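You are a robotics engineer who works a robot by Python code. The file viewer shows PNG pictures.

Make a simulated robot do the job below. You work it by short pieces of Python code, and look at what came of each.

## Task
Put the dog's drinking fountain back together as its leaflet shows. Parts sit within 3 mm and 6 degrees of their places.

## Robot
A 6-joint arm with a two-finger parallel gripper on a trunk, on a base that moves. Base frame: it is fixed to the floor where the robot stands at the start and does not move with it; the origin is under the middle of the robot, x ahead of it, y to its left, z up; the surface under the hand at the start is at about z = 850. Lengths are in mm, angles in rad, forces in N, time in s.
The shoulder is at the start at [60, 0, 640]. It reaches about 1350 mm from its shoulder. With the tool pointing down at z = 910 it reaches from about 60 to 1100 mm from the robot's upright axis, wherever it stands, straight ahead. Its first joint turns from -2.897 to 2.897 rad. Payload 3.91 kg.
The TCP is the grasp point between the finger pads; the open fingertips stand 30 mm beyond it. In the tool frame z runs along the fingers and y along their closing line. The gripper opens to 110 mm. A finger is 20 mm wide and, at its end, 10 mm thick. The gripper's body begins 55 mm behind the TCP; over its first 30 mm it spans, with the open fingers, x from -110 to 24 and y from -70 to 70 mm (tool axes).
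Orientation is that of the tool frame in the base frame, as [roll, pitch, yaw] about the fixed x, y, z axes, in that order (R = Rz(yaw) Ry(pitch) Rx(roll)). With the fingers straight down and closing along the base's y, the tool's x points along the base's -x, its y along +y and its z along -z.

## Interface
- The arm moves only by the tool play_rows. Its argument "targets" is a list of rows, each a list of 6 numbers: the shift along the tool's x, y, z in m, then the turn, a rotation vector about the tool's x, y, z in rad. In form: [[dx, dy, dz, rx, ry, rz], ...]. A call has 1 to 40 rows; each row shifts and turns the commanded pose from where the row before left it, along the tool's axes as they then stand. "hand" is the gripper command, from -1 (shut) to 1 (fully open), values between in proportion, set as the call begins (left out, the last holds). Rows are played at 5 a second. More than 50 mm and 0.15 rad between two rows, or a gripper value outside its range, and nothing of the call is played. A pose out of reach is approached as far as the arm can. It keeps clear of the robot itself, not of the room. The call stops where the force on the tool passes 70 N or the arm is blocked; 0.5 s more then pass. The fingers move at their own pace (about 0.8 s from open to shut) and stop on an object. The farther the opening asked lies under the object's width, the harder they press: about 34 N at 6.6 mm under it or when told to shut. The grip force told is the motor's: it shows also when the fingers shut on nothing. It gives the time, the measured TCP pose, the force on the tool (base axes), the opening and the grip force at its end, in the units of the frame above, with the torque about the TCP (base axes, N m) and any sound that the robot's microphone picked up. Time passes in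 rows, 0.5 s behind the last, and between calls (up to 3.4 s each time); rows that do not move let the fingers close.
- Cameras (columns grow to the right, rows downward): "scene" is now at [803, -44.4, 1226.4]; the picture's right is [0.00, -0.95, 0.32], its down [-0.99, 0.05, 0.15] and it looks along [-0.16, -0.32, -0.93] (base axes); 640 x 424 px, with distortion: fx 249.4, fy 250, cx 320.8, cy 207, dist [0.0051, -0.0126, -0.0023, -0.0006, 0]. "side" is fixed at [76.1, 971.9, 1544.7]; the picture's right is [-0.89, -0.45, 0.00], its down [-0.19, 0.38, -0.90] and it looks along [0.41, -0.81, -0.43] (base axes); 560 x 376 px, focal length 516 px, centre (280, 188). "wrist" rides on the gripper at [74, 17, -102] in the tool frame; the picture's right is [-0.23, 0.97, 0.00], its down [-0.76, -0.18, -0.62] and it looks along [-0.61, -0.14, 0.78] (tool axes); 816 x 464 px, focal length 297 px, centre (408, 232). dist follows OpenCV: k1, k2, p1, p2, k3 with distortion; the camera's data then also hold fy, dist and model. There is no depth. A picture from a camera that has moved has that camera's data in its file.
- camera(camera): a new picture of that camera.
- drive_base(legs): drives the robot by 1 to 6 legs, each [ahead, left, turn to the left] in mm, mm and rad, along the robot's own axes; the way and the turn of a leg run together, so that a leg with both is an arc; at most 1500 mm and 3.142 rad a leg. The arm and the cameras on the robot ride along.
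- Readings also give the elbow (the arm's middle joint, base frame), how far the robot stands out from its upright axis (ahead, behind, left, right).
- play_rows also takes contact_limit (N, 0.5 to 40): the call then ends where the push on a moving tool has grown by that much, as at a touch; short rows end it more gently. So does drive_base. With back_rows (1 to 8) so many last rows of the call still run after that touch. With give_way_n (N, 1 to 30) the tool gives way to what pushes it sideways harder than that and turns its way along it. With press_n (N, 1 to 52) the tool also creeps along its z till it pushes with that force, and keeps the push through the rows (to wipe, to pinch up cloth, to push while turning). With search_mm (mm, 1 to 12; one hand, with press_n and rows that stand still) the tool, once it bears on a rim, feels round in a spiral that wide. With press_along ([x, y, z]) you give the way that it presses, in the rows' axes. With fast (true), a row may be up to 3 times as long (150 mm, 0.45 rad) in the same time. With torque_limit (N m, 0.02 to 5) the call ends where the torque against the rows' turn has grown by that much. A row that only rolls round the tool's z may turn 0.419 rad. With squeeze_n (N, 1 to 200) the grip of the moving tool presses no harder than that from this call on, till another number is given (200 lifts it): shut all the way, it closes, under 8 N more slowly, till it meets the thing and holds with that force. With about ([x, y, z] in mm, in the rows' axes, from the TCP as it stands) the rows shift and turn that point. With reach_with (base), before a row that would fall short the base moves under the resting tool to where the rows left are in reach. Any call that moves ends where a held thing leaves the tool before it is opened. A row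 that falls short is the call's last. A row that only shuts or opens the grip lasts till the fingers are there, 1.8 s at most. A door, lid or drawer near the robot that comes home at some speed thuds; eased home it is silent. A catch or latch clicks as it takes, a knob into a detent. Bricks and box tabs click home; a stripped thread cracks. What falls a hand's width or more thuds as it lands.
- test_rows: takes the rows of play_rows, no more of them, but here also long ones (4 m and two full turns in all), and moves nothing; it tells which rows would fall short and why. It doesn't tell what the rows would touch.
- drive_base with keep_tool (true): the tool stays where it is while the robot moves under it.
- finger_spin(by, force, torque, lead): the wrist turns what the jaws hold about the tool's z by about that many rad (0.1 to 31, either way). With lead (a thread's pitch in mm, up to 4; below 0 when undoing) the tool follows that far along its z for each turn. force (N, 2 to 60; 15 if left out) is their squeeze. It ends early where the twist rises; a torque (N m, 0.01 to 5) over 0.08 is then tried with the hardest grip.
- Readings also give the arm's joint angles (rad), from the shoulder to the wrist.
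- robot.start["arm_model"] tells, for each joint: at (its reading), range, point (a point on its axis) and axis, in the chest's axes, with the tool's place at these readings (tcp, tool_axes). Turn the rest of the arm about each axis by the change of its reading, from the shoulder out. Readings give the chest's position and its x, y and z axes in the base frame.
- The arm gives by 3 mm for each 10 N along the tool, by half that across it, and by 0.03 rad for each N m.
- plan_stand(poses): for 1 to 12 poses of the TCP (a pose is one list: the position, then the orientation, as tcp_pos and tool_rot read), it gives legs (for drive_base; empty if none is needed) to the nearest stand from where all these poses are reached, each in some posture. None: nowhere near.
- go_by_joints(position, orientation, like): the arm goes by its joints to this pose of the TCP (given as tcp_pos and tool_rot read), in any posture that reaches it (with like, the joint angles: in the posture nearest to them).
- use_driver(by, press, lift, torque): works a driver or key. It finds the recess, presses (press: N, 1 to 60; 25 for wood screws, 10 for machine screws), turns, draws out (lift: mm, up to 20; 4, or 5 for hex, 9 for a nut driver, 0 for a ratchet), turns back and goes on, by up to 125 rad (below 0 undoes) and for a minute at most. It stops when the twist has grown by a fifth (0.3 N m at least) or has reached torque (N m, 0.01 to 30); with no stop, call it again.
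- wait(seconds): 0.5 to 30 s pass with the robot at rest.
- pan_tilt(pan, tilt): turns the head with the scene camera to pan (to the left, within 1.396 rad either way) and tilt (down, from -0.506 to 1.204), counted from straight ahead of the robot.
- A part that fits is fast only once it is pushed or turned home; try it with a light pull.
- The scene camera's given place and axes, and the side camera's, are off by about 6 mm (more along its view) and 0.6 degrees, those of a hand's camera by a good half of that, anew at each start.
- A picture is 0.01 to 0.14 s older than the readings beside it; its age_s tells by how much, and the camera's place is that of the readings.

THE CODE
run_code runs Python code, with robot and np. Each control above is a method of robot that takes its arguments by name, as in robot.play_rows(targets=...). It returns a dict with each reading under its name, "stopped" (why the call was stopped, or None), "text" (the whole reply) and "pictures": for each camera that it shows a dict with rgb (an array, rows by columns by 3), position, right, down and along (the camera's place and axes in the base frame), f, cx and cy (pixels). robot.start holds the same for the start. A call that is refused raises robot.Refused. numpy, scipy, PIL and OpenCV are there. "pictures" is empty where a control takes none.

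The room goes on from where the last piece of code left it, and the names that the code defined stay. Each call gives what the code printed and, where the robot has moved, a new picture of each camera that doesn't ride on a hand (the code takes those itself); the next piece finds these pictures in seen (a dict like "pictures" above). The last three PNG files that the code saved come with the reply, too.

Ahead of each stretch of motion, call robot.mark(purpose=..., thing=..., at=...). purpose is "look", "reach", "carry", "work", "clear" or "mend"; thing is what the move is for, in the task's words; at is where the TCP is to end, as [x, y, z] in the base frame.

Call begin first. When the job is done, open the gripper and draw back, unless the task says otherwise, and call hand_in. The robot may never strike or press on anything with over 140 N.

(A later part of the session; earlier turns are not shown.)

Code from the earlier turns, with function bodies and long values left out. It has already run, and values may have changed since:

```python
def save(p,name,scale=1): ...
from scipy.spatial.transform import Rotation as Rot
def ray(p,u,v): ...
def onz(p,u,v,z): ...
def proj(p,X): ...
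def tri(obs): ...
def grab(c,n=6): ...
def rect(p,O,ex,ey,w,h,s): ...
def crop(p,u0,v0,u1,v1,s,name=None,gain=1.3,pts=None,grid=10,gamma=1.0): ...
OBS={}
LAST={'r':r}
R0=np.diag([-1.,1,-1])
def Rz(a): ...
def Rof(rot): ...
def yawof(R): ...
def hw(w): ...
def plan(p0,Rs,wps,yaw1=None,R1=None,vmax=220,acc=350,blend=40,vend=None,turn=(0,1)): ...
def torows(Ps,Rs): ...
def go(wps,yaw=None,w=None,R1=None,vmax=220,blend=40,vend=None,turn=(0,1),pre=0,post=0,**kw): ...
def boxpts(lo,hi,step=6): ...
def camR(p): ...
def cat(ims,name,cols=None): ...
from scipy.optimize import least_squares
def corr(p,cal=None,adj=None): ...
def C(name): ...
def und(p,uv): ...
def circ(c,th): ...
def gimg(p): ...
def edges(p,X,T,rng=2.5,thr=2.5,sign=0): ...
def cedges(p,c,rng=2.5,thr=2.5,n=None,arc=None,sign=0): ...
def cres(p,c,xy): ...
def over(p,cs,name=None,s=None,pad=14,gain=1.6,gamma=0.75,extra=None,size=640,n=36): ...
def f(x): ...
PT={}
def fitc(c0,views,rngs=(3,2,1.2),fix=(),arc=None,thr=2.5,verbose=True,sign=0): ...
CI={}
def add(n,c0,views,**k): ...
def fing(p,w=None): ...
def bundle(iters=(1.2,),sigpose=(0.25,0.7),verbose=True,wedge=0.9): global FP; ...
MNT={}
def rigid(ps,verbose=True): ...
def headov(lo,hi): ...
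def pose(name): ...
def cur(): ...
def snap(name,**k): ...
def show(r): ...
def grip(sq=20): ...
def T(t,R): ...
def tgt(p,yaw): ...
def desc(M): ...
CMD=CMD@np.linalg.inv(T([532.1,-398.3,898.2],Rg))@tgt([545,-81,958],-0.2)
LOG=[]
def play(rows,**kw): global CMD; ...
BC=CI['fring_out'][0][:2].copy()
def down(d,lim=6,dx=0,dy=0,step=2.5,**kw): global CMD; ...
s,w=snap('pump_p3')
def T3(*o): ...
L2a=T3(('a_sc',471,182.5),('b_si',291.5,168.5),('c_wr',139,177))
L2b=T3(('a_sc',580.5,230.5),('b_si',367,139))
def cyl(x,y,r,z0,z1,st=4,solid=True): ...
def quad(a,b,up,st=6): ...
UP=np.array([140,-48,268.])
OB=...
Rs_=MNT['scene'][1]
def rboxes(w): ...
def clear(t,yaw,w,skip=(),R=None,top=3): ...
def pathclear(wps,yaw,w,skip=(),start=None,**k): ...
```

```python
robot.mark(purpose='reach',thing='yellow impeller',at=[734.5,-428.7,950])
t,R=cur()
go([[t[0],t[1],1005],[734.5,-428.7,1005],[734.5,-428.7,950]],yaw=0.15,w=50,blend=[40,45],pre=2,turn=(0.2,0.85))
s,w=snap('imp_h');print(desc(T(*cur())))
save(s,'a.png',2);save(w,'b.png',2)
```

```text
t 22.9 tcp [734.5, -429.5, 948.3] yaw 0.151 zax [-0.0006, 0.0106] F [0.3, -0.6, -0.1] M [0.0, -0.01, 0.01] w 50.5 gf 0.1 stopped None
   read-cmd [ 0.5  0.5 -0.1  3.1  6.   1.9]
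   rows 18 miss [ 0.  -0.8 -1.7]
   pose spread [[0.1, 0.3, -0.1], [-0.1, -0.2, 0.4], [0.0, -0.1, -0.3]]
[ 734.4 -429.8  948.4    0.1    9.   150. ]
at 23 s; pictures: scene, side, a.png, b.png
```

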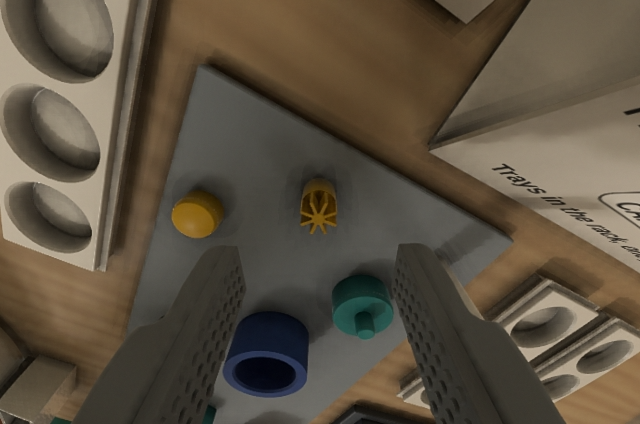

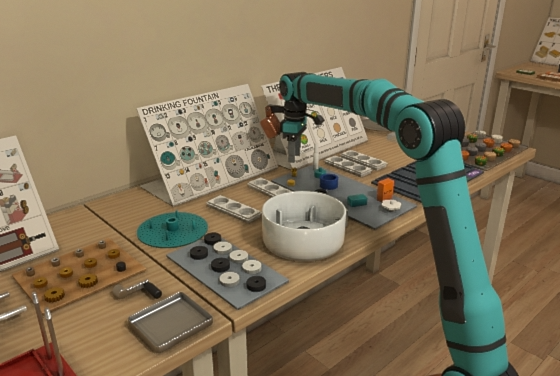

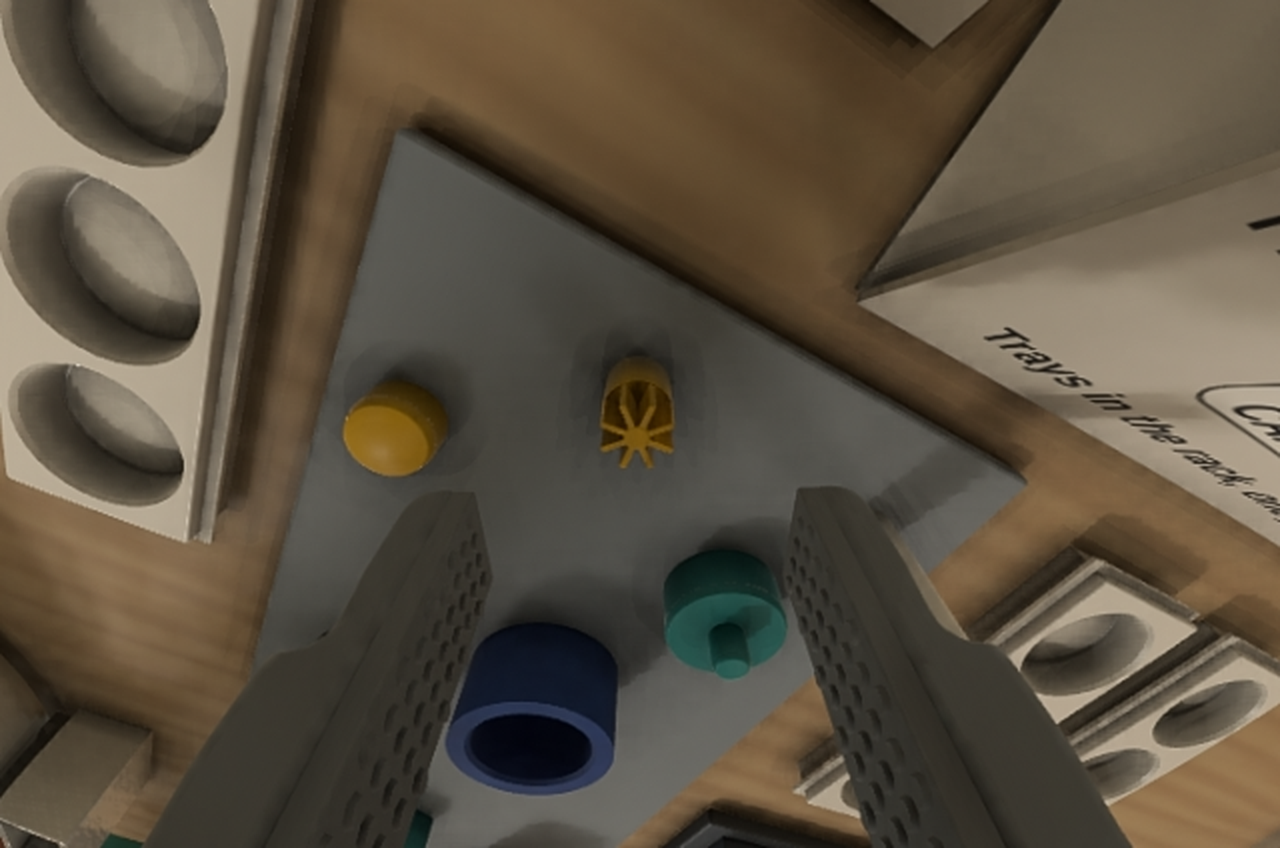

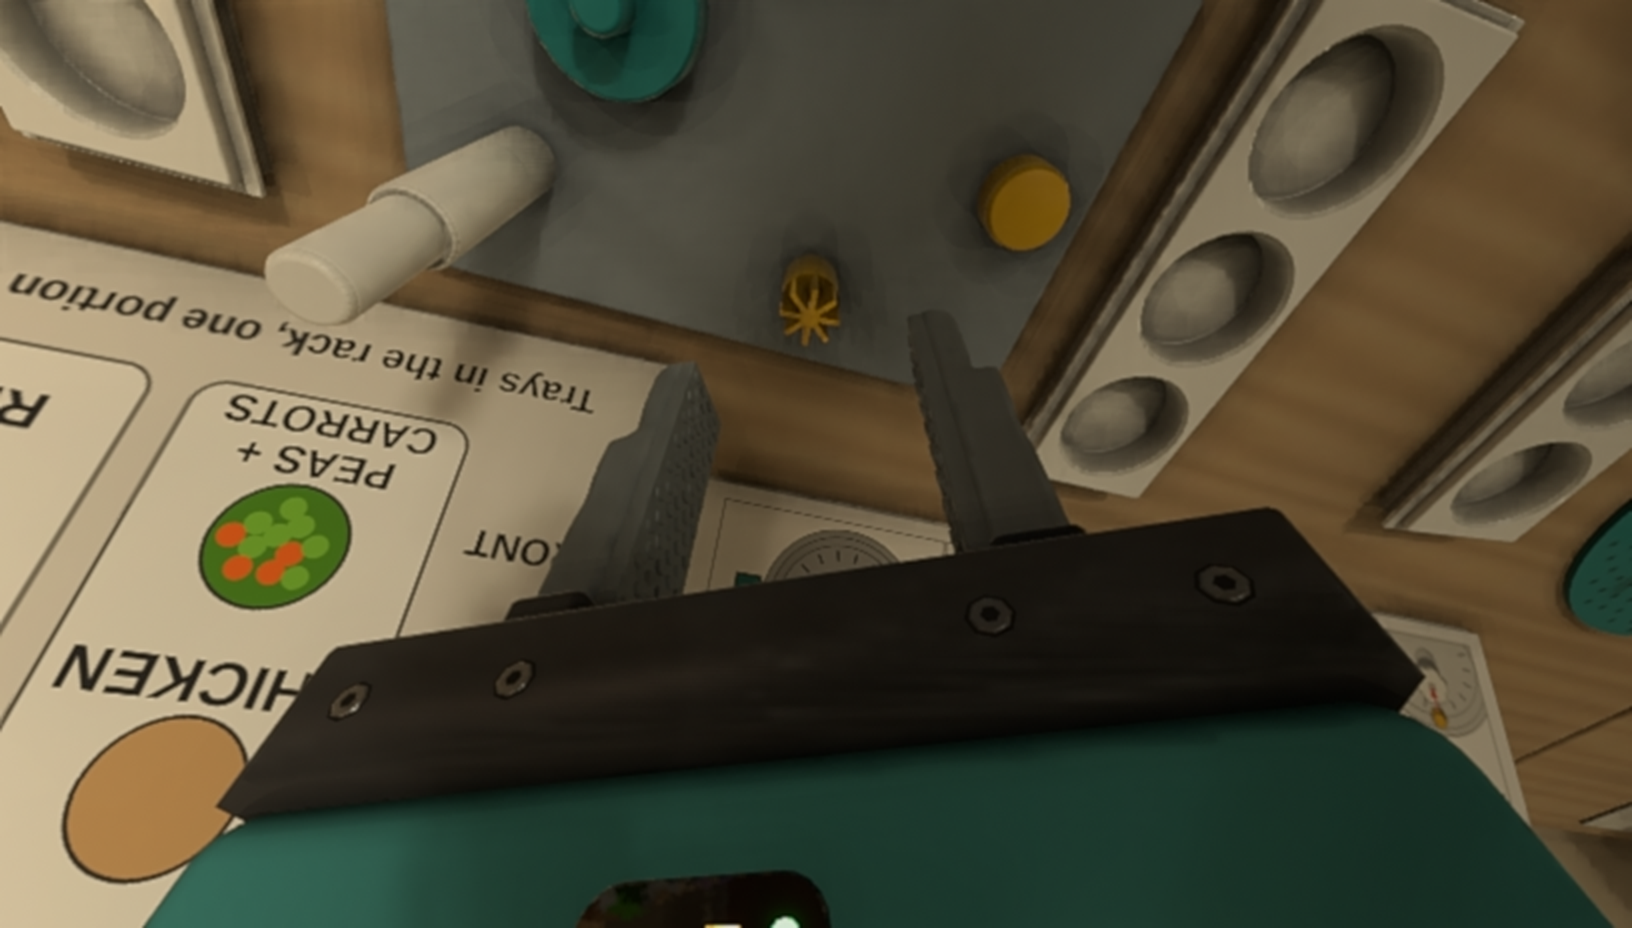

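```python
V=['imp_h_sc','imp_h_wr']
cat([crop(OBS[V[0]],290,170,350,240,11,None,2.2,None,5,0.8),crop(OBS[V[1]],380,120,430,180,12,None,2.6,None,5,0.8)],'a.png')
IMP=T3((V[0],319,219.5),(V[1],405,159.5))
add('cover_top',[660,-469,876,20],V+['c_wr','a_sc'],rngs=(4,2,1.2))
add('cover_spout',[660,-469,887,5],V+['c_wr'],rngs=(4,2,1.2))
X=T3((V[1],153.5,142),('c_wr',20,167),('a_sc',529,228))
add('tube_top',[*X,6.5],[V[1],'c_wr','a_sc'],rngs=(3,2,1.2),arc=-1.5)
print(fitc(CI['cap'][0],V));print(fitc(CI['sl_out'][0],V[:1],fix=(3,)))
cat([over(C(v),[CI[n][0] for n in ns],size=500,gain=2) for v,ns in [(V[0],['cover_top','cover_spout']),(V[1],['cover_top','cover_spout']),(V[1],['tube_top'])]],'b.png')
```

```text
[ 734.61 -429.04  887.88] [-0.2 -0.  -0.2  0. ]
cover_top [ 659.46 -468.21  876.12   19.18] [(63, 0.46), (29, 0.25), (44, 0.41), (26, 0.15)]
cover_spout [ 659.83 -468.55  888.08    5.06] [(20, 0.73), (16, 0.25), (9, 0.31)]
[ 692.08 -510.83  951.26] [-2.4  0.9  0.4  0.6 -0.7  0.4]
tube_top [ 691.82 -508.82  952.74    6.29] [(32, 0.15), (7, 0.39), (6, 0.25)]
[ 714.3  -364.65  871.31   10.94] [(60, 0.16), (57, 0.12)]
[ 714.3  -364.65  871.31   10.94]
[ 604.27 -409.42  887.27   28.93] [(70, 0.1)]
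[ 604.27 -409.42  887.27   28.93]
at 23 s; pictures: a.png, b.png
```

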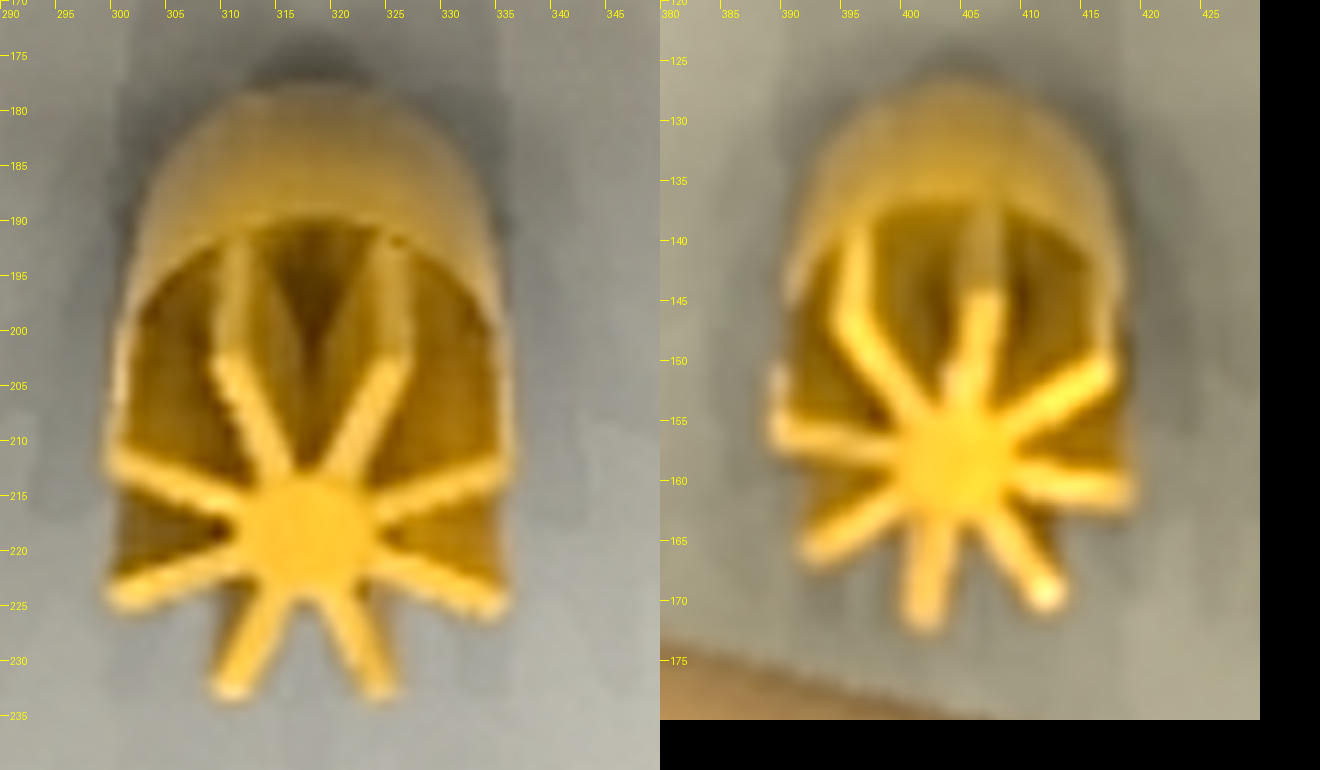

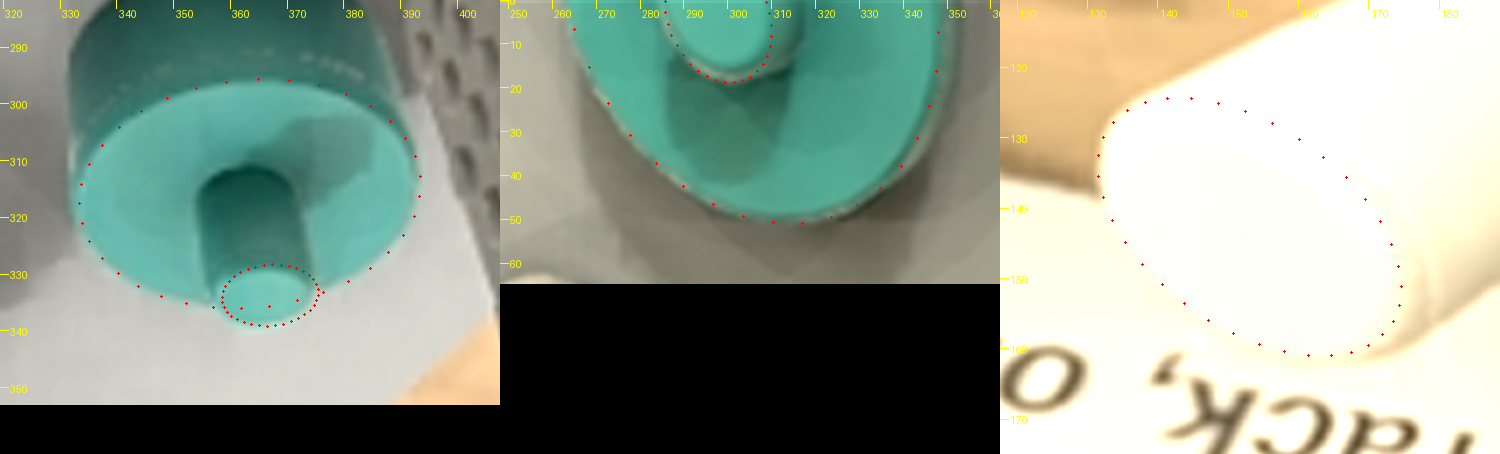

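```python
IMP=T3((V[0],318,218.5),(V[1],404.7,158.2))
print(fitc([*IMP[:2],872,9],V,arc=1.2,rngs=(3,2,1.2)),fitc([*IMP[:2],856,9],V,arc=1.2,rngs=(3,2,1.2),fix=(3,)))
robot.mark(purpose='reach',thing='yellow impeller',at=[IMP[0],IMP[1],IMP[2]+21])
go([[IMP[0],IMP[1],930],[IMP[0],IMP[1],IMP[2]+21]],w=32,vmax=100)
s,w=snap('imp_g0');t,R=cur();print(desc(T(t,R)))
cat([over(C('imp_g0_'+k),[[*IMP,9],[*IMP,3]],pad=50,size=700,gain=1.8) for k in('sc','wr')],'a.png')
print(R.T@(IMP-t))
```

```text
[ 734.33 -428.91  886.67] [ 0.4  0.1  0.3 -0. ]
[ 734.62 -428.79  874.77    8.53] [(19, 0.12), (15, 0.38)]
[ 733.32 -428.84  857.49    9.  ] [(19, 0.12), (9, 0.71)]
[ 734.62 -428.79  874.77    8.53] [ 733.32 -428.84  857.49    9.  ]
t 24.0 tcp [733.1, -428.2, 907.6] yaw 0.151 zax [-0.0019, -0.0009] F [-0.6, 0.1, 0.2] M [0.01, 0.01, 0.0] w 31.6 gf 0.1 stopped None
   read-cmd [-0.6  1.  -0.1  2.   3.5  1.9]
   rows 4 miss [-1.23  0.71 -0.07]
   pose spread [[0.1, 0.2, -0.3], [0.4, 0.1, -0.2], [-0.5, -0.3, 0.5]]
[ 733.  -428.4  907.9   -3.4    0.1  149.5]
[-1.36 -0.71 21.18]
at 24 s; pictures: scene, side, a.png
```

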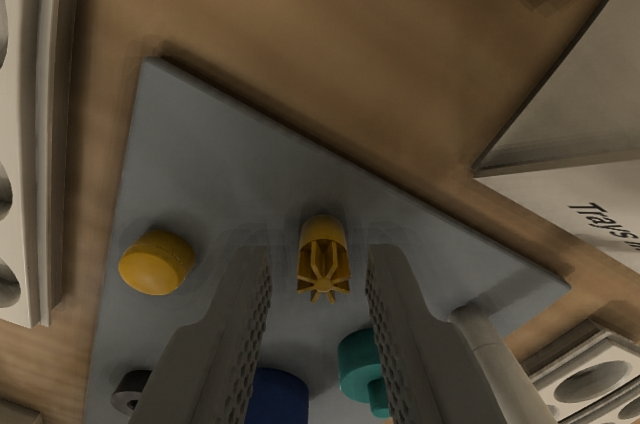

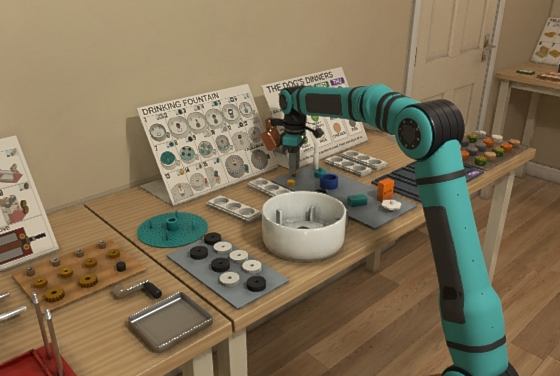

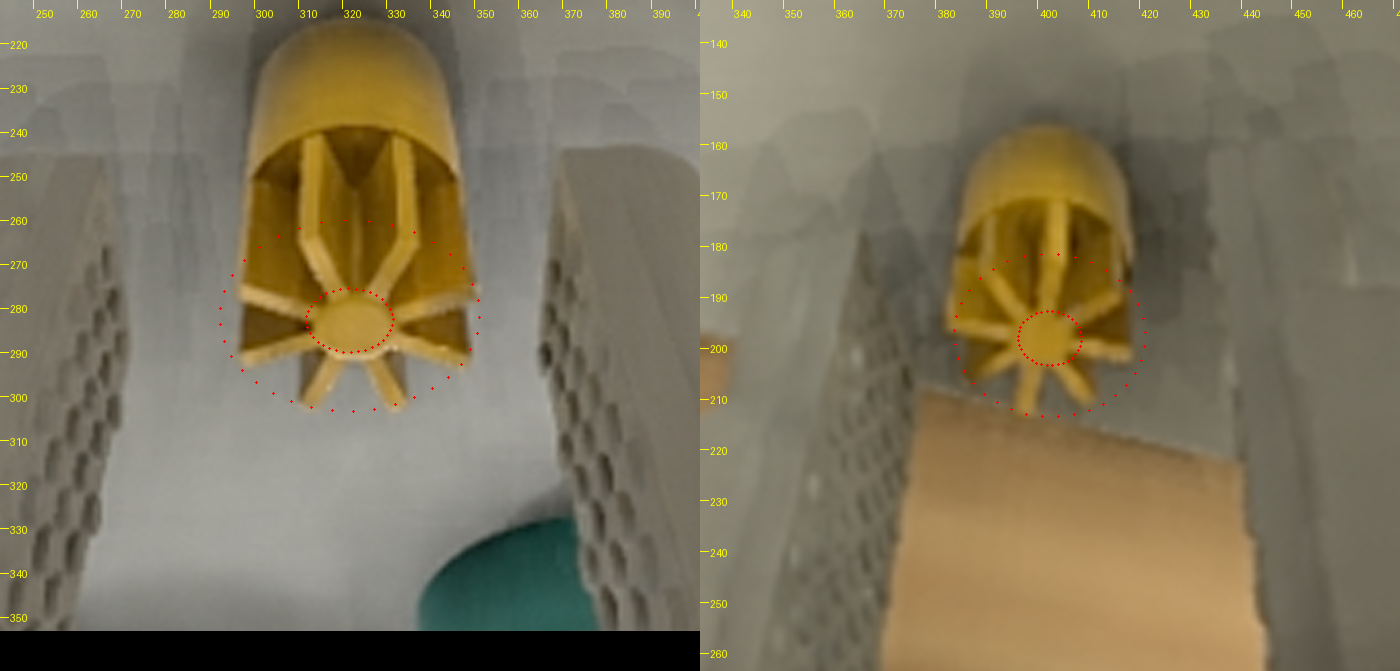

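```python
grip(12)
OB.pop('imp')
robot.mark(purpose='carry',thing='yellow impeller',at=[BC[0]-1,BC[1],962])
t,R=cur()
go([[t[0],t[1],1022],[BC[0]-1.2,BC[1],1022],[BC[0]-1.2,BC[1],962]],yaw=-0.2,blend=[60,40],turn=(0.2,0.85))
s,w=snap('imp_p');V=['imp_p_sc','imp_p_wr'];t,R=cur();print(desc(T(t,R)))
pb=fitc([*BC,886,14.4],V,rngs=(4,2,1.2),arc=1.9);ph=fitc([*pb[:2],885,9.5],V,rngs=(2,1.2),arc=1.9);pt=fitc([*pb[:2],882,20],V,rngs=(2,1.2),arc=1.7)
h0=t+R@[-1.3,0,21]
h1=fitc([*(t+R@[-1.3,0,33]),8.5],V,arc=1.1,fix=(3,));h2=fitc([*(t+R@[-1.3,0,51.5]),8.5],V,arc=1.1,fix=(3,));print(R.T@(h1[:3]-t),R.T@(h2[:3]-t))
cat([over(C(v),[pb,ph,pt,h1,h2,[*h0,3]],pad=20,size=750,gain=1.6) for v in V],'a.png')
```

```text
t 25.8 tcp [733.2, -428.6, 908.0] yaw 0.151 zax [-0.0043, -0.0053] F [0.2, 0.3, 0.2] M [0.03, -0.01, -0.02] w 16.2 gf 10.1 stopped None
    mean force: [0.21, -0.03, 0.33]
   read-cmd [-0.5  0.6  0.3 -0.4 -0.9  1.9]
t 30.0 tcp [541.6, -83.2, 959.3] yaw -0.203 zax [0.0036, -0.0024] F [0.3, -0.1, -0.1] M [0.03, -0.01, -0.01] w 16.2 gf 10.5 stopped None
   read-cmd [-1.9 -1.2 -2.6  3.2 -3.3 -0.7]
   rows 16 miss [-0.71 -1.55 -2.7 ]
   pose spread [[-0.4, -1.4, -0.4], [0.4, 0.2, 0.1], [0.0, 1.3, 0.4]]
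[ 542.   -81.8  959.7    2.5   -1.5 -203.3]
[543.28 -82.24 885.9   14.34] [(36, 0.18), (42, 0.15)]
[543.49 -82.23 887.21  10.19] [(37, 0.26), (23, 0.38)]
[543.43 -82.22 881.66  19.79] [(35, 0.18), (38, 0.16)]
[542.94 -81.87 926.56   8.5 ] [(24, 0.11), (15, 0.22)]
[542.74 -81.89 909.78   8.5 ] [(21, 0.08), (16, 0.14)]
[-0.86  0.13 33.17] [-0.62  0.09 49.95]
at 30 s; pictures: scene, side, a.png
```

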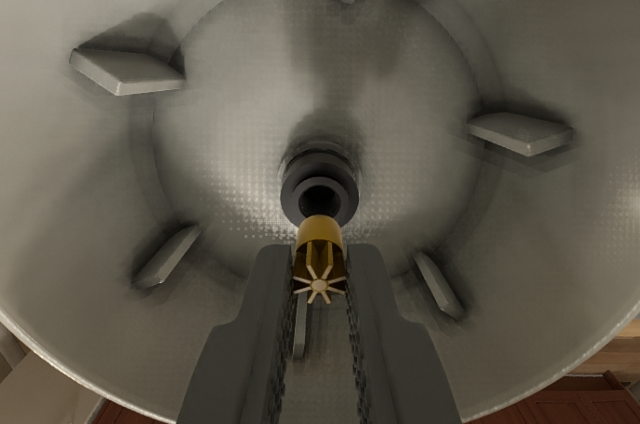

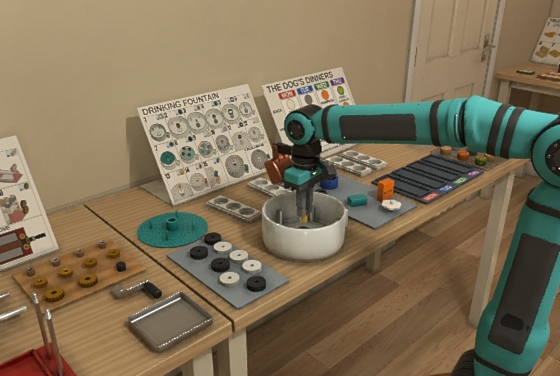

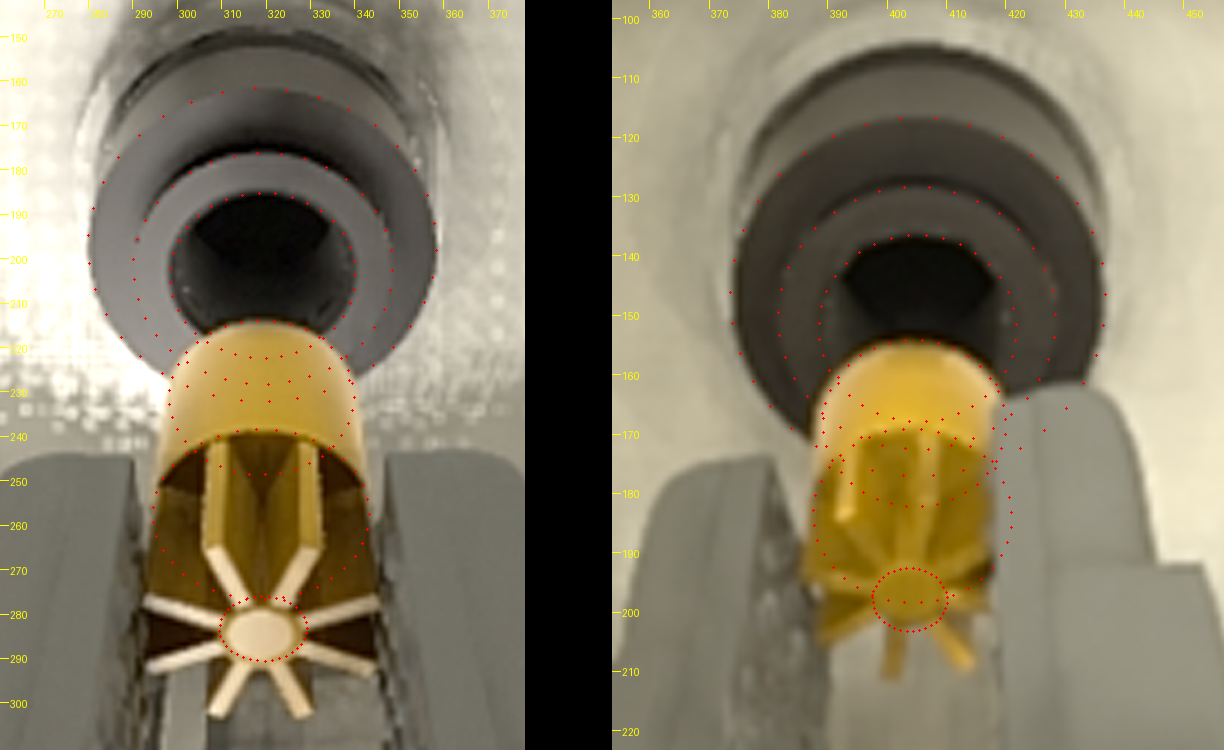

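```python
robot.mark(purpose='carry',thing='yellow impeller',at=[542.6,-82.1,918])
down(45,5,dx=0.6,dy=-0.3,step=4.5)
s,w=snap('imp_p3');print(desc(T(*cur())))
cat([crop(s,220,140,420,360,3.5,None,2.2,None,20,0.8),crop(w,330,90,480,255,4.6,None,2.2,None,20,0.8)],'a.png')
```

```text
t 32.0 tcp [546.1, -83.0, 934.5] yaw -0.203 zax [0.0036, -0.0024] F [-1.6, -1.0, -0.5] M [-0.01, -0.01, 0.0] w 16.2 gf 10.3 stopped stopped in row 8: the force on the tool changed by as much as was asked; the commanded pose now lies on the row's line, as far along as the tool got
    stopped in row 8: the force on the tool changed by as much as was asked; the commanded pose now lies on the row's line, as far along as the tool got
   read-cmd [ 2.1 -0.8 17.6  3.2 -3.3 -0.7]
   pose spread [[0.4, -0.2, -0.3], [-0.5, -0.2, 0.6], [0.1, 0.4, -0.3]]
[ 545.7  -82.8  934.8    3.1   -2.3 -203. ]
at 32 s; pictures: scene, side, a.png
```

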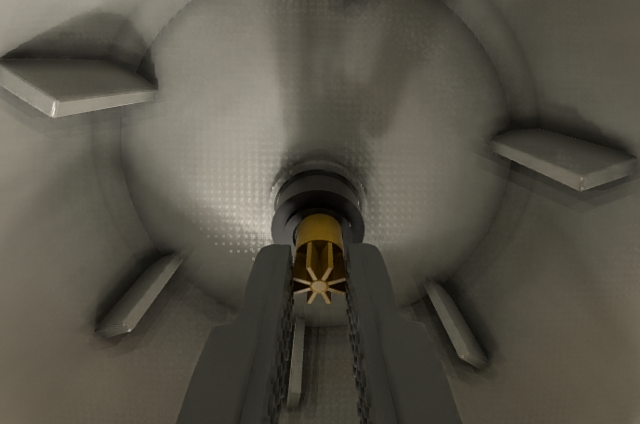

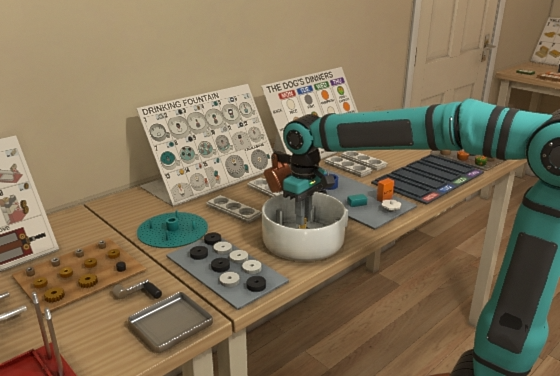

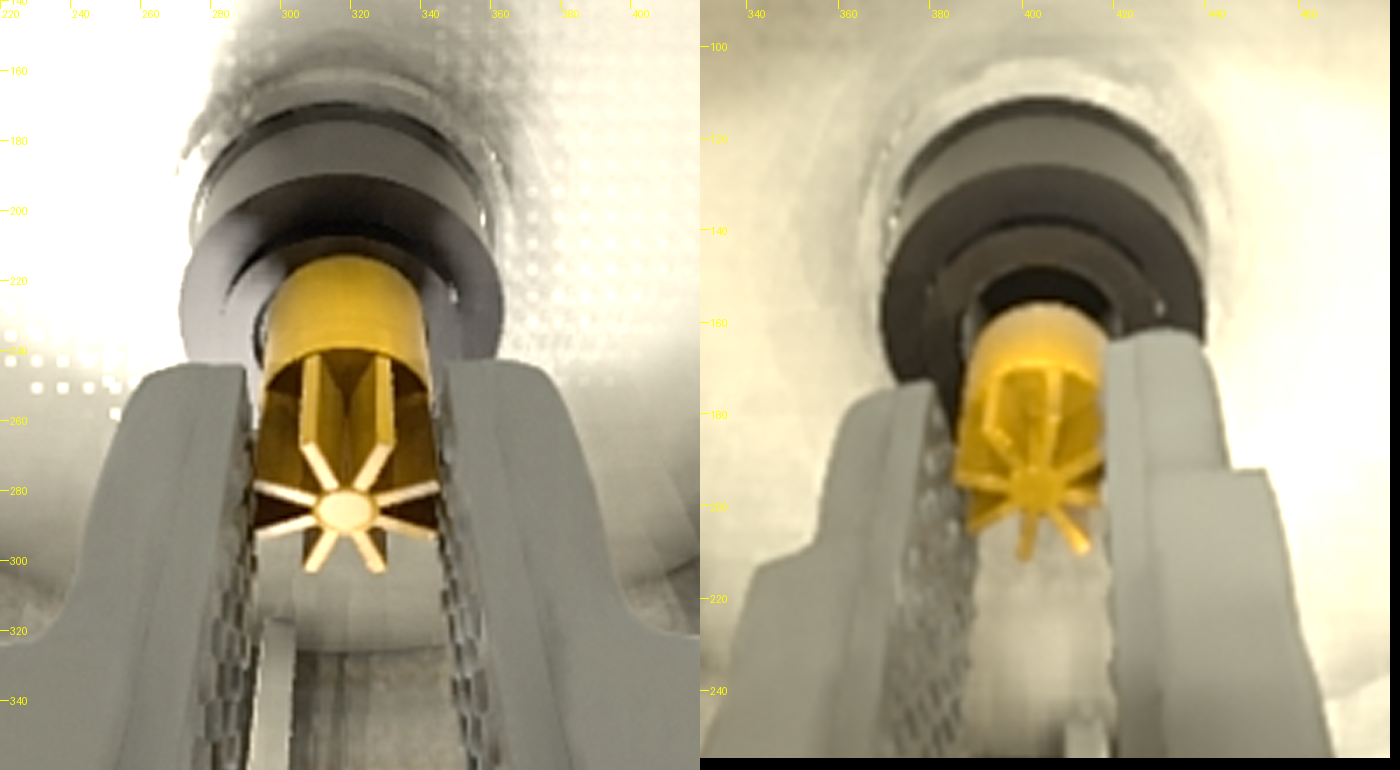

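```python
V=['imp_p3_sc','imp_p3_wr'];t,R=cur()
pb=fitc([*BC,886,14.4],V,rngs=(4,2,1.2),arc=1.7);pt=fitc([*pb[:2],882,20],V,rngs=(2,1.2),arc=1.7)
h1=fitc([*(t+R@[-1.3,0,33]),8.5],V,arc=1.1,fix=(3,));h2=fitc([*(t+R@[-1.3,0,50]),8.5],V,arc=1.1,fix=(3,));print(R.T@(h1[:3]-t),R.T@(h2[:3]-t))
AM=robot.start['arm_model'];CH=T(robot.start['chest position'],np.array(robot.start['chest axes']).T)
def fk(q):
    M=T(AM['tcp'],Rot.from_matrix(np.array(AM['tool_axes']).T).as_matrix())
    for i in range(6,-1,-1):
        ax=np.array(AM['axis'][i],float)
        if not ax.any(): continue
        Rr=Rot.from_rotvec(ax/np.linalg.norm(ax)*(q[i]-AM['at'][i])).as_matrix();p=np.array(AM['point'][i]);M=T(p-Rr@p,Rr)@M
    return CH@M
JI=[0,1,3,4,5,6]
def ik(M,q0):
    q=np.array(q0,float)
    def f(x):
        q[JI]=x;F=fk(q);return np.r_[F[:3,3]-M[:3,3],300*Rot.from_matrix(F[:3,:3]@M[:3,:3].T).as_rotvec()]
    q[JI]=least_squares(f,q[JI].copy()).x;return q
np.set_printoptions(precision=1,suppress=True,linewidth=160)
for tm,Cm,M,q,st in LOG:
    qc=ik(Cm,q);qm=ik(M,q);print(tm,'q',(np.array(q)[JI]*1000),'q-cmd',(np.array(q)-qc)[JI]*1000,'read-q',(qm-q)[JI]*1000,'fk-cmd',desc(fk(q))-desc(Cm),'STOP' if st else '')
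np.set_printoptions(precision=2,suppress=True,linewidth=160)
print(LAST['r']['text'])
```

```text
[544.08 -81.81 885.19  14.23] [(34, 0.23), (31, 0.14)]
[544.21 -81.78 881.21  19.8 ] [(38, 0.17), (38, 0.15)]
[546.84 -82.94 902.04   8.5 ] [(24, 0.2), (13, 0.14)]
[547.18 -83.12 885.29   8.5 ] [(21, 0.22), (16, 0.05)]
[-0.99  0.12 32.76] [-1.3   0.04 49.51]
15.9 q [ 168. -161. 2030.    0. 1272.   28.] q-cmd [ -1.6 -10.4   1.6  -1.9   2.5   0.7] read-q [-1.2  7.8  0.3  0.6 -6.5  3.5] fk-cmd [-3.7  1.1  4.3  5.9 -2.9  1.5] 
17.9 q [ 168. -155. 2046.   -2. 1250.   30.] q-cmd [ -1.  -10.8  -2.8  -4.    7.2   2.2] read-q [-0.3  5.8 -3.3 -0.7 -0.8 -1.2] fk-cmd [-3.3  0.3  6.8  5.6 -4.7  0.1] STOP
22.9 q [ 571.  349. 1347.    9. 1443. -723.] q-cmd [  3.4 -11.7   5.5   7.1  -2.   -6.5] read-q [-2.6 12.3 -6.1 -0.3  2.6  2.8] fk-cmd [-4.5  1.4  6.4 10.7  1.5  2.1] 
24.0 q [ 567.  351. 1421.    0. 1367. -717.] q-cmd [  2.  -13.    9.9   5.9  -0.4  -4.5] read-q [-1.6 11.2 -7.1 -1.8 -0.4  1.4] fk-cmd [-5.3  2.9  5.   6.1  3.   1.3] 
25.8 q [ 565.  353. 1419.   -7. 1367. -714.] q-cmd [ -0.  -11.    7.9  -1.1  -0.4  -1.5] read-q [-0.6  9.5 -6.2  0.1  0.1  0.3] fk-cmd [-4.3  2.5  4.5  2.4 -2.8  1.7] 
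30.0 q [ 168. -178. 1953.   -2. 1361.   37.] q-cmd [ 0.4 -8.9  8.  -2.9 -4.4  2.9] read-q [ 1.6  5.4 -0.   0.2 -3.7 -3.7] fk-cmd [-4.2  0.   0.   4.8 -3.8 -2.7] 
32.0 q [ 169. -168. 1988.   -2. 1316.   35.] q-cmd [  1.2 -12.5 -27.8  -2.9  34.9   1.2] read-q [-1.3  9.3 -1.9  0.2 -5.8  0.4] fk-cmd [-2.4 -0.7 21.1  4.8 -3.7 -1.6] STOP
time: 32.0
tcp_pos: [546.1, -83.0, 934.5]
tool_rot: [-3.14, 0.004, 2.939]
ft_force: [-1.6, -1.0, -0.5]
moment: [-0.01, -0.01, 0.0]
gripper_width: 16.2
gripper_force: 10.3
joint angles: [0.169, -0.168, 0.0, 1.988, -0.002, 1.316, 0.035]
elbow: [8.6, 7.6, 1232.5]
joints allow a turn about the tool's z of: [2.967, -2.967]
robot x, y, heading: [-1.4, 3.7, -0.0]
stands out: [659.0, 305.0, 305.0, 305.0]
chest position: [61.3, -1.0, 638.9]
chest axes: [[1.0, 0.0, -0.0022], [0.0, 1.0, 0.0002], [0.0022, -0.0002, 1.0]]
head pan, tilt: [-0.002, 0.497]
stopped in row 8: the force on the tool changed by as much as was asked; the commanded pose now lies on the row's line, as far along as the tool got
at 32 s; pictures: none, as the robot has not moved
```

```python
def rel(ds):
    t,R=cur();return [list(map(float,np.r_[R.T@np.array(d,float)/1000,0,0,0])) for d in ds]
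def down(d,lim=6,dx=0,dy=0,step=2.5,pre=(),**kw):
    global CMD
    n=int(np.ceil(d/step));m=max(1,min(2,n))
    r=play(rel(list(pre)+[[dx/m if i<m else 0,dy/m if i<m else 0,-d/n] for i in range(n)]),contact_limit=lim,**kw)
    if r['stopped']: CMD[2,3]=r['tcp_pos'][2]-0.5
    return r
CMD[:3,3]=[544.7,-82.1,934]
robot.mark(purpose='mend',thing='yellow impeller',at=[543,-81.6,918])
play(rel([[-0.5,0.2,2.5],[-2.0,0.9,0.5]]))
s,w=snap('imp_p4');V=['imp_p4_sc','imp_p4_wr'];t,R=cur();print(desc(T(t,R)))
pb=fitc([*BC,886,14.4],V,rngs=(4,2,1.2),arc=1.7);pt=fitc([*pb[:2],882,20],V,rngs=(2,1.2),arc=1.7)
h1=fitc([*(t+R@[-1.3,0,33]),8.5],V,arc=1.1,fix=(3,));h2=fitc([*(t+R@[-1.3,0,50]),8.5],V,arc=1.1,fix=(3,));print(R.T@(h1[:3]-t),R.T@(h2[:3]-t))
print('needed',(pb[:2]+pt[:2])/2-h2[:2])
```

```text
t 32.9 tcp [541.5, -81.7, 938.3] yaw -0.203 zax [0.0036, -0.0024] F [-1.0, 0.3, -0.5] M [0.04, 0.04, -0.02] w 16.2 gf 10.0 stopped None
   read-cmd [-0.7 -0.7  1.3  3.2 -3.3 -0.7]
   pose spread [[0.4, 0.1, -0.4], [0.6, -0.5, 0.2], [-1.0, 0.4, 0.2]]
[ 541.1  -81.8  938.7    2.6   -1.7 -203.1]
[542.8  -81.37 885.54  14.22] [(30, 0.18), (28, 0.14)]
[542.88 -81.37 881.8   19.83] [(38, 0.11), (38, 0.16)]
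[542.19 -81.9  905.94   8.5 ] [(24, 0.2), (13, 0.16)]
[542.62 -81.99 889.29   8.5 ] [(21, 0.13), (15, 0.1)]
[-0.98  0.11 32.79] [-1.37  0.13 49.44]
needed [0.22 0.61]
at 33 s; pictures: scene, side
```

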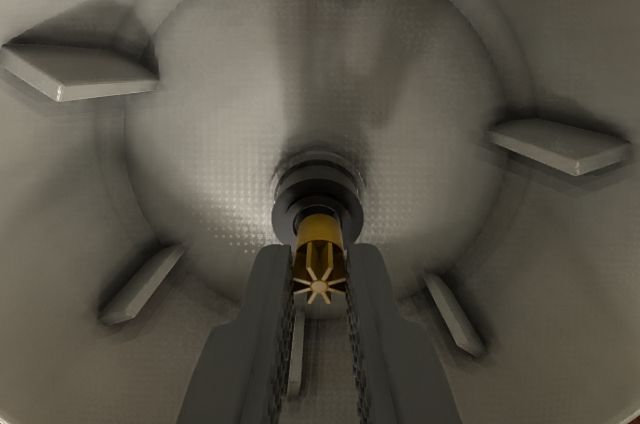

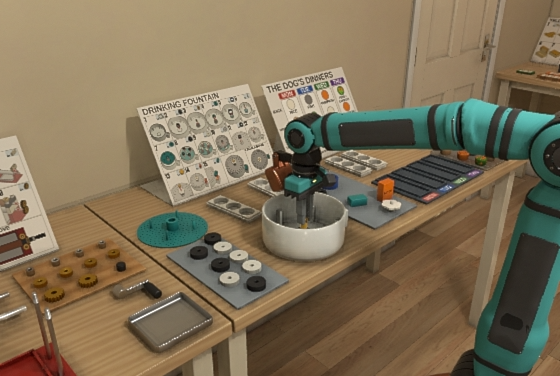

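```python
robot.mark(purpose='carry',thing='yellow impeller',at=[542,-81.3,918])
down(24,5,dx=-0.1,dy=0.5,step=2.5)
s,w=snap('imp_p5');V=['imp_p5_sc','imp_p5_wr'];t,R=cur();print(desc(T(t,R)))
pt=fitc([*BC,882,20],V,rngs=(4,2,1.2),arc=1.3)
cat([crop(s,220,140,420,360,3.5,None,2.2,None,20,0.8),crop(w,330,90,480,255,4.6,None,2.2,None,20,0.8)],'a.png')
```

```text
t 35.8 tcp [541.9, -80.9, 915.2] yaw -0.205 zax [0.0032, -0.0043] F [0.2, -0.3, 0.4] M [-0.02, 0.0, 0.02] w 16.2 gf 10.4 stopped stopped in row 10: the force on the tool changed by as much as was asked; the commanded pose now lies on the row's line, as far along as the tool got
    stopped in row 10: the force on the tool changed by as much as was asked; the commanded pose now lies on the row's line, as far along as the tool got
   read-cmd [-0.2 -0.4  2.2  2.8 -5.2 -2.7]
   pose spread [[-0.6, -0.4, -0.7], [0.1, -0.4, 0.4], [0.5, 0.8, 0.3]]
[ 542.5  -80.5  915.9    1.5   -3.2 -203.8]
[543.73 -81.47 881.43  19.78] [(27, 0.08), (25, 0.12)]
at 36 s; pictures: scene, side, a.png
```

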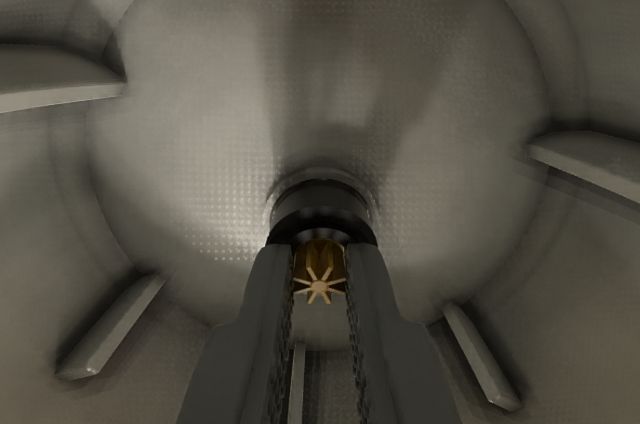

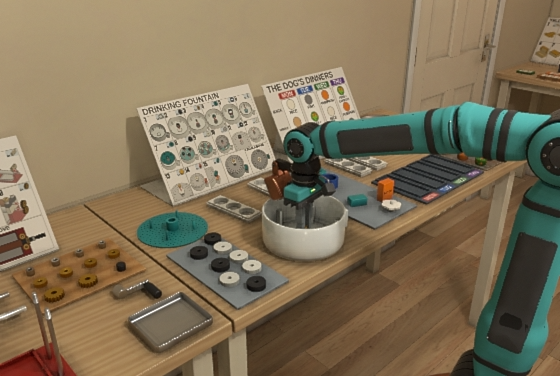

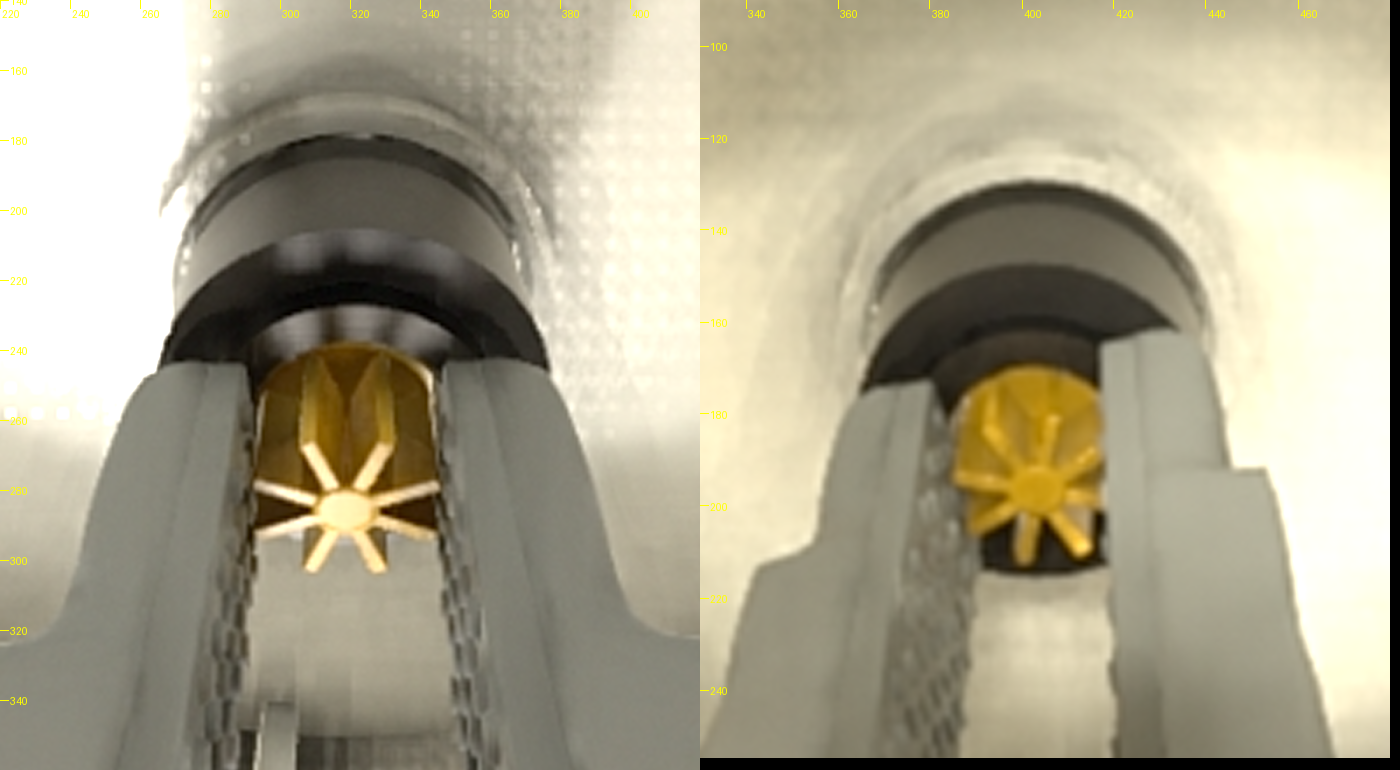

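```python
robot.mark(purpose='clear',thing='yellow impeller',at=[542.5,-80.5,920])
play(rel([[0,0,0],[0,0,1],[0,0,3]]),hand=hw(40))
s,w=snap('imp_r');V=['imp_r_sc','imp_r_wr'];t,R=cur();print(desc(T(t,R)))
pb=fitc([*BC,886,14.4],V,rngs=(4,2,1.2),arc=1.7)
cat([crop(s,260,190,380,320,6,None,2.2,None,10,0.8),crop(w,360,130,450,225,8,None,2.2,None,10,0.8)],'a.png')
```

```text
t 37.1 tcp [541.4, -80.1, 921.5] yaw -0.205 zax [0.0032, -0.0043] F [-0.1, 0.0, 0.0] M [0.01, -0.02, -0.02] w 39.7 gf 0.1 stopped None
   read-cmd [-0.7  0.4  2.8  2.8 -5.2 -2.7]
   pose spread [[-0.6, 0.3, 0.6], [0.6, 0.2, -0.4], [0.0, -0.6, -0.2]]
[ 542.   -80.4  920.9    1.7   -2.9 -204.3]
[543.25 -82.07 886.33  14.29] [(33, 0.16), (36, 0.16)]
at 37 s; pictures: scene, side, a.png
```

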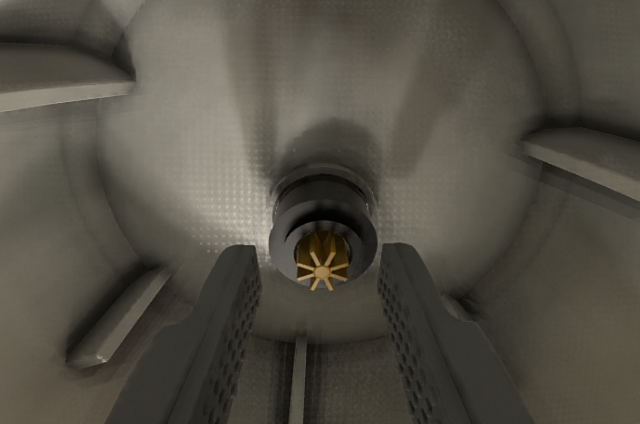

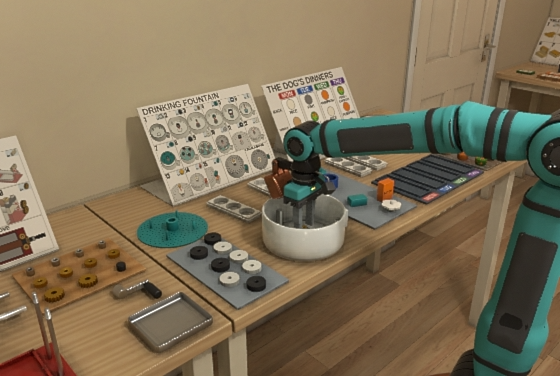

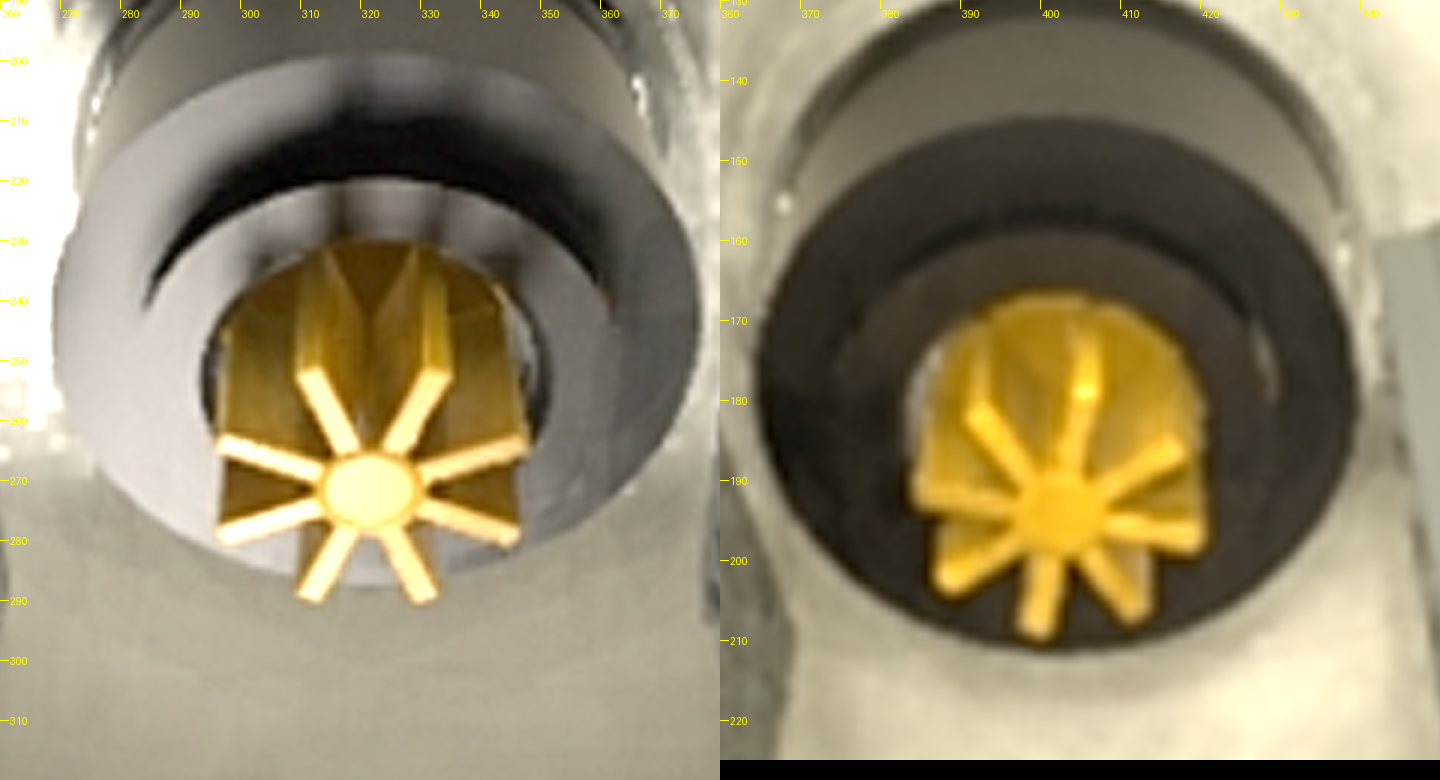

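```python
X=T3((V[0],321.3,271.6),(V[1],402.3,194.4));print('above boss',X[2]-pb[2])
OB['tube']=np.concatenate([cyl(692,-510,8.5,856,920),cyl(692,-510,7,920,953.5)])
for y in(-0.3,-0.2,-0.1,1.6,1.8,2.0,2.2): print('cover',y,clear(np.array([659.6,-468.4,896]),y,54,['cover']))
print(LAST['r']['text'])
```

```text
[543.69 -81.69 895.37] [ 0.6  0.1  0.4 -0.1]
above boss 9.03751849301284
cover -0.3 [(2.8, 'tube', 'head'), (12.6, 'tube', 'body'), (23.8, 'tube', 'f2u')]
cover -0.2 [(7.5, 'tube', 'head'), (9.2, 'tube', 'body'), (20.5, 'tube', 'f2u')]
cover -0.1 [(5.4, 'tube', 'body'), (12.1, 'tube', 'head'), (17.0, 'tube', 'f2u')]
cover 1.6 [(11.8, 'tube', 'body'), (20.1, 'sleeve', 'f1u'), (22.7, 'sleeve', 'f1')]
cover 1.8 [(16.9, 'tube', 'body'), (28.9, 'sleeve', 'f1u'), (28.9, 'tube', 'wcam')]
cover 2.0 [(20.4, 'tube', 'body'), (27.6, 'tube', 'wcam'), (34.7, 'tube', 'f2u')]
cover 2.2 [(22.0, 'tube', 'body'), (27.5, 'tube', 'wcam'), (40.5, 'tube', 'f2u')]
time: 37.1
tcp_pos: [541.4, -80.1, 921.5]
tool_rot: [-3.138, 0.004, 2.937]
ft_force: [-0.1, 0.0, 0.0]
moment: [0.01, -0.02, -0.02]
gripper_width: 39.7
gripper_force: 0.1
joint angles: [0.164, -0.168, 0.0, 2.016, -0.003, 1.288, 0.04]
elbow: [8.0, 7.1, 1229.0]
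joints allow a turn about the tool's z of: [2.967, -2.967]
robot x, y, heading: [-1.4, 3.7, -0.0]
stands out: [657.0, 305.0, 305.0, 305.0]
chest position: [61.3, -1.0, 638.9]
chest axes: [[1.0, 0.0, -0.0022], [0.0, 1.0, 0.0002], [0.0022, -0.0002, 1.0]]
head pan, tilt: [-0.002, 0.497]
at 37 s; pictures: none, as the robot has not moved
```

```python
robot.mark(purpose='work',thing='yellow impeller',at=[542.3,-81.5,920])
play(rel([[0.2,-1.0,0],[0,0,0],[0,0,0]]),hand=-1,squeeze_n=14)
down(6,7,step=1.5)
s,w=snap('imp_r2');V=['imp_r2_sc','imp_r2_wr'];t,R=cur();print(desc(T(t,R)))
pt=fitc([*BC,882,20],V,rngs=(4,2,1.2),arc=1.3)
cat([crop(s,260,190,380,320,6,None,2.2,None,10,0.8),crop(w,360,130,450,225,8,None,2.2,None,10,0.8)],'a.png')
```

```text
t 39.0 tcp [543.1, -80.5, 918.3] yaw -0.205 zax [0.0012, -0.0039] F [-0.4, 0.2, 0.4] M [0.0, 0.03, 0.03] w 16.6 gf 12.0 stopped None
    mean force: [0.15, 0.08, 0.55]
   read-cmd [ 0.8  1.  -0.4  0.8 -4.8 -2.7]
t 40.2 tcp [543.0, -80.8, 918.2] yaw -0.205 zax [0.0012, -0.0039] F [1.8, 0.2, 1.7] M [0.02, -0.02, -0.01] w 16.6 gf 11.7 stopped stopped in row 3: the force on the tool changed by as much as was asked; the commanded pose now lies on the row's line, as far along as the tool got
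    stopped in row 3: the force on the tool changed by as much as was asked; the commanded pose now lies on the row's line, as far along as the tool got
   read-cmd [ 0.7  0.6  5.5  0.8 -4.8 -2.7]
   pose spread [[0.1, 0.6, -1.5], [-0.1, -0.2, 0.5], [0.1, -0.4, 1.1]]
[ 542.9  -81.4  919.7    0.5   -2.3 -203.8]
[543.88 -81.69 881.48  19.83] [(26, 0.08), (29, 0.18)]
at 40 s; pictures: scene, side, a.png
```

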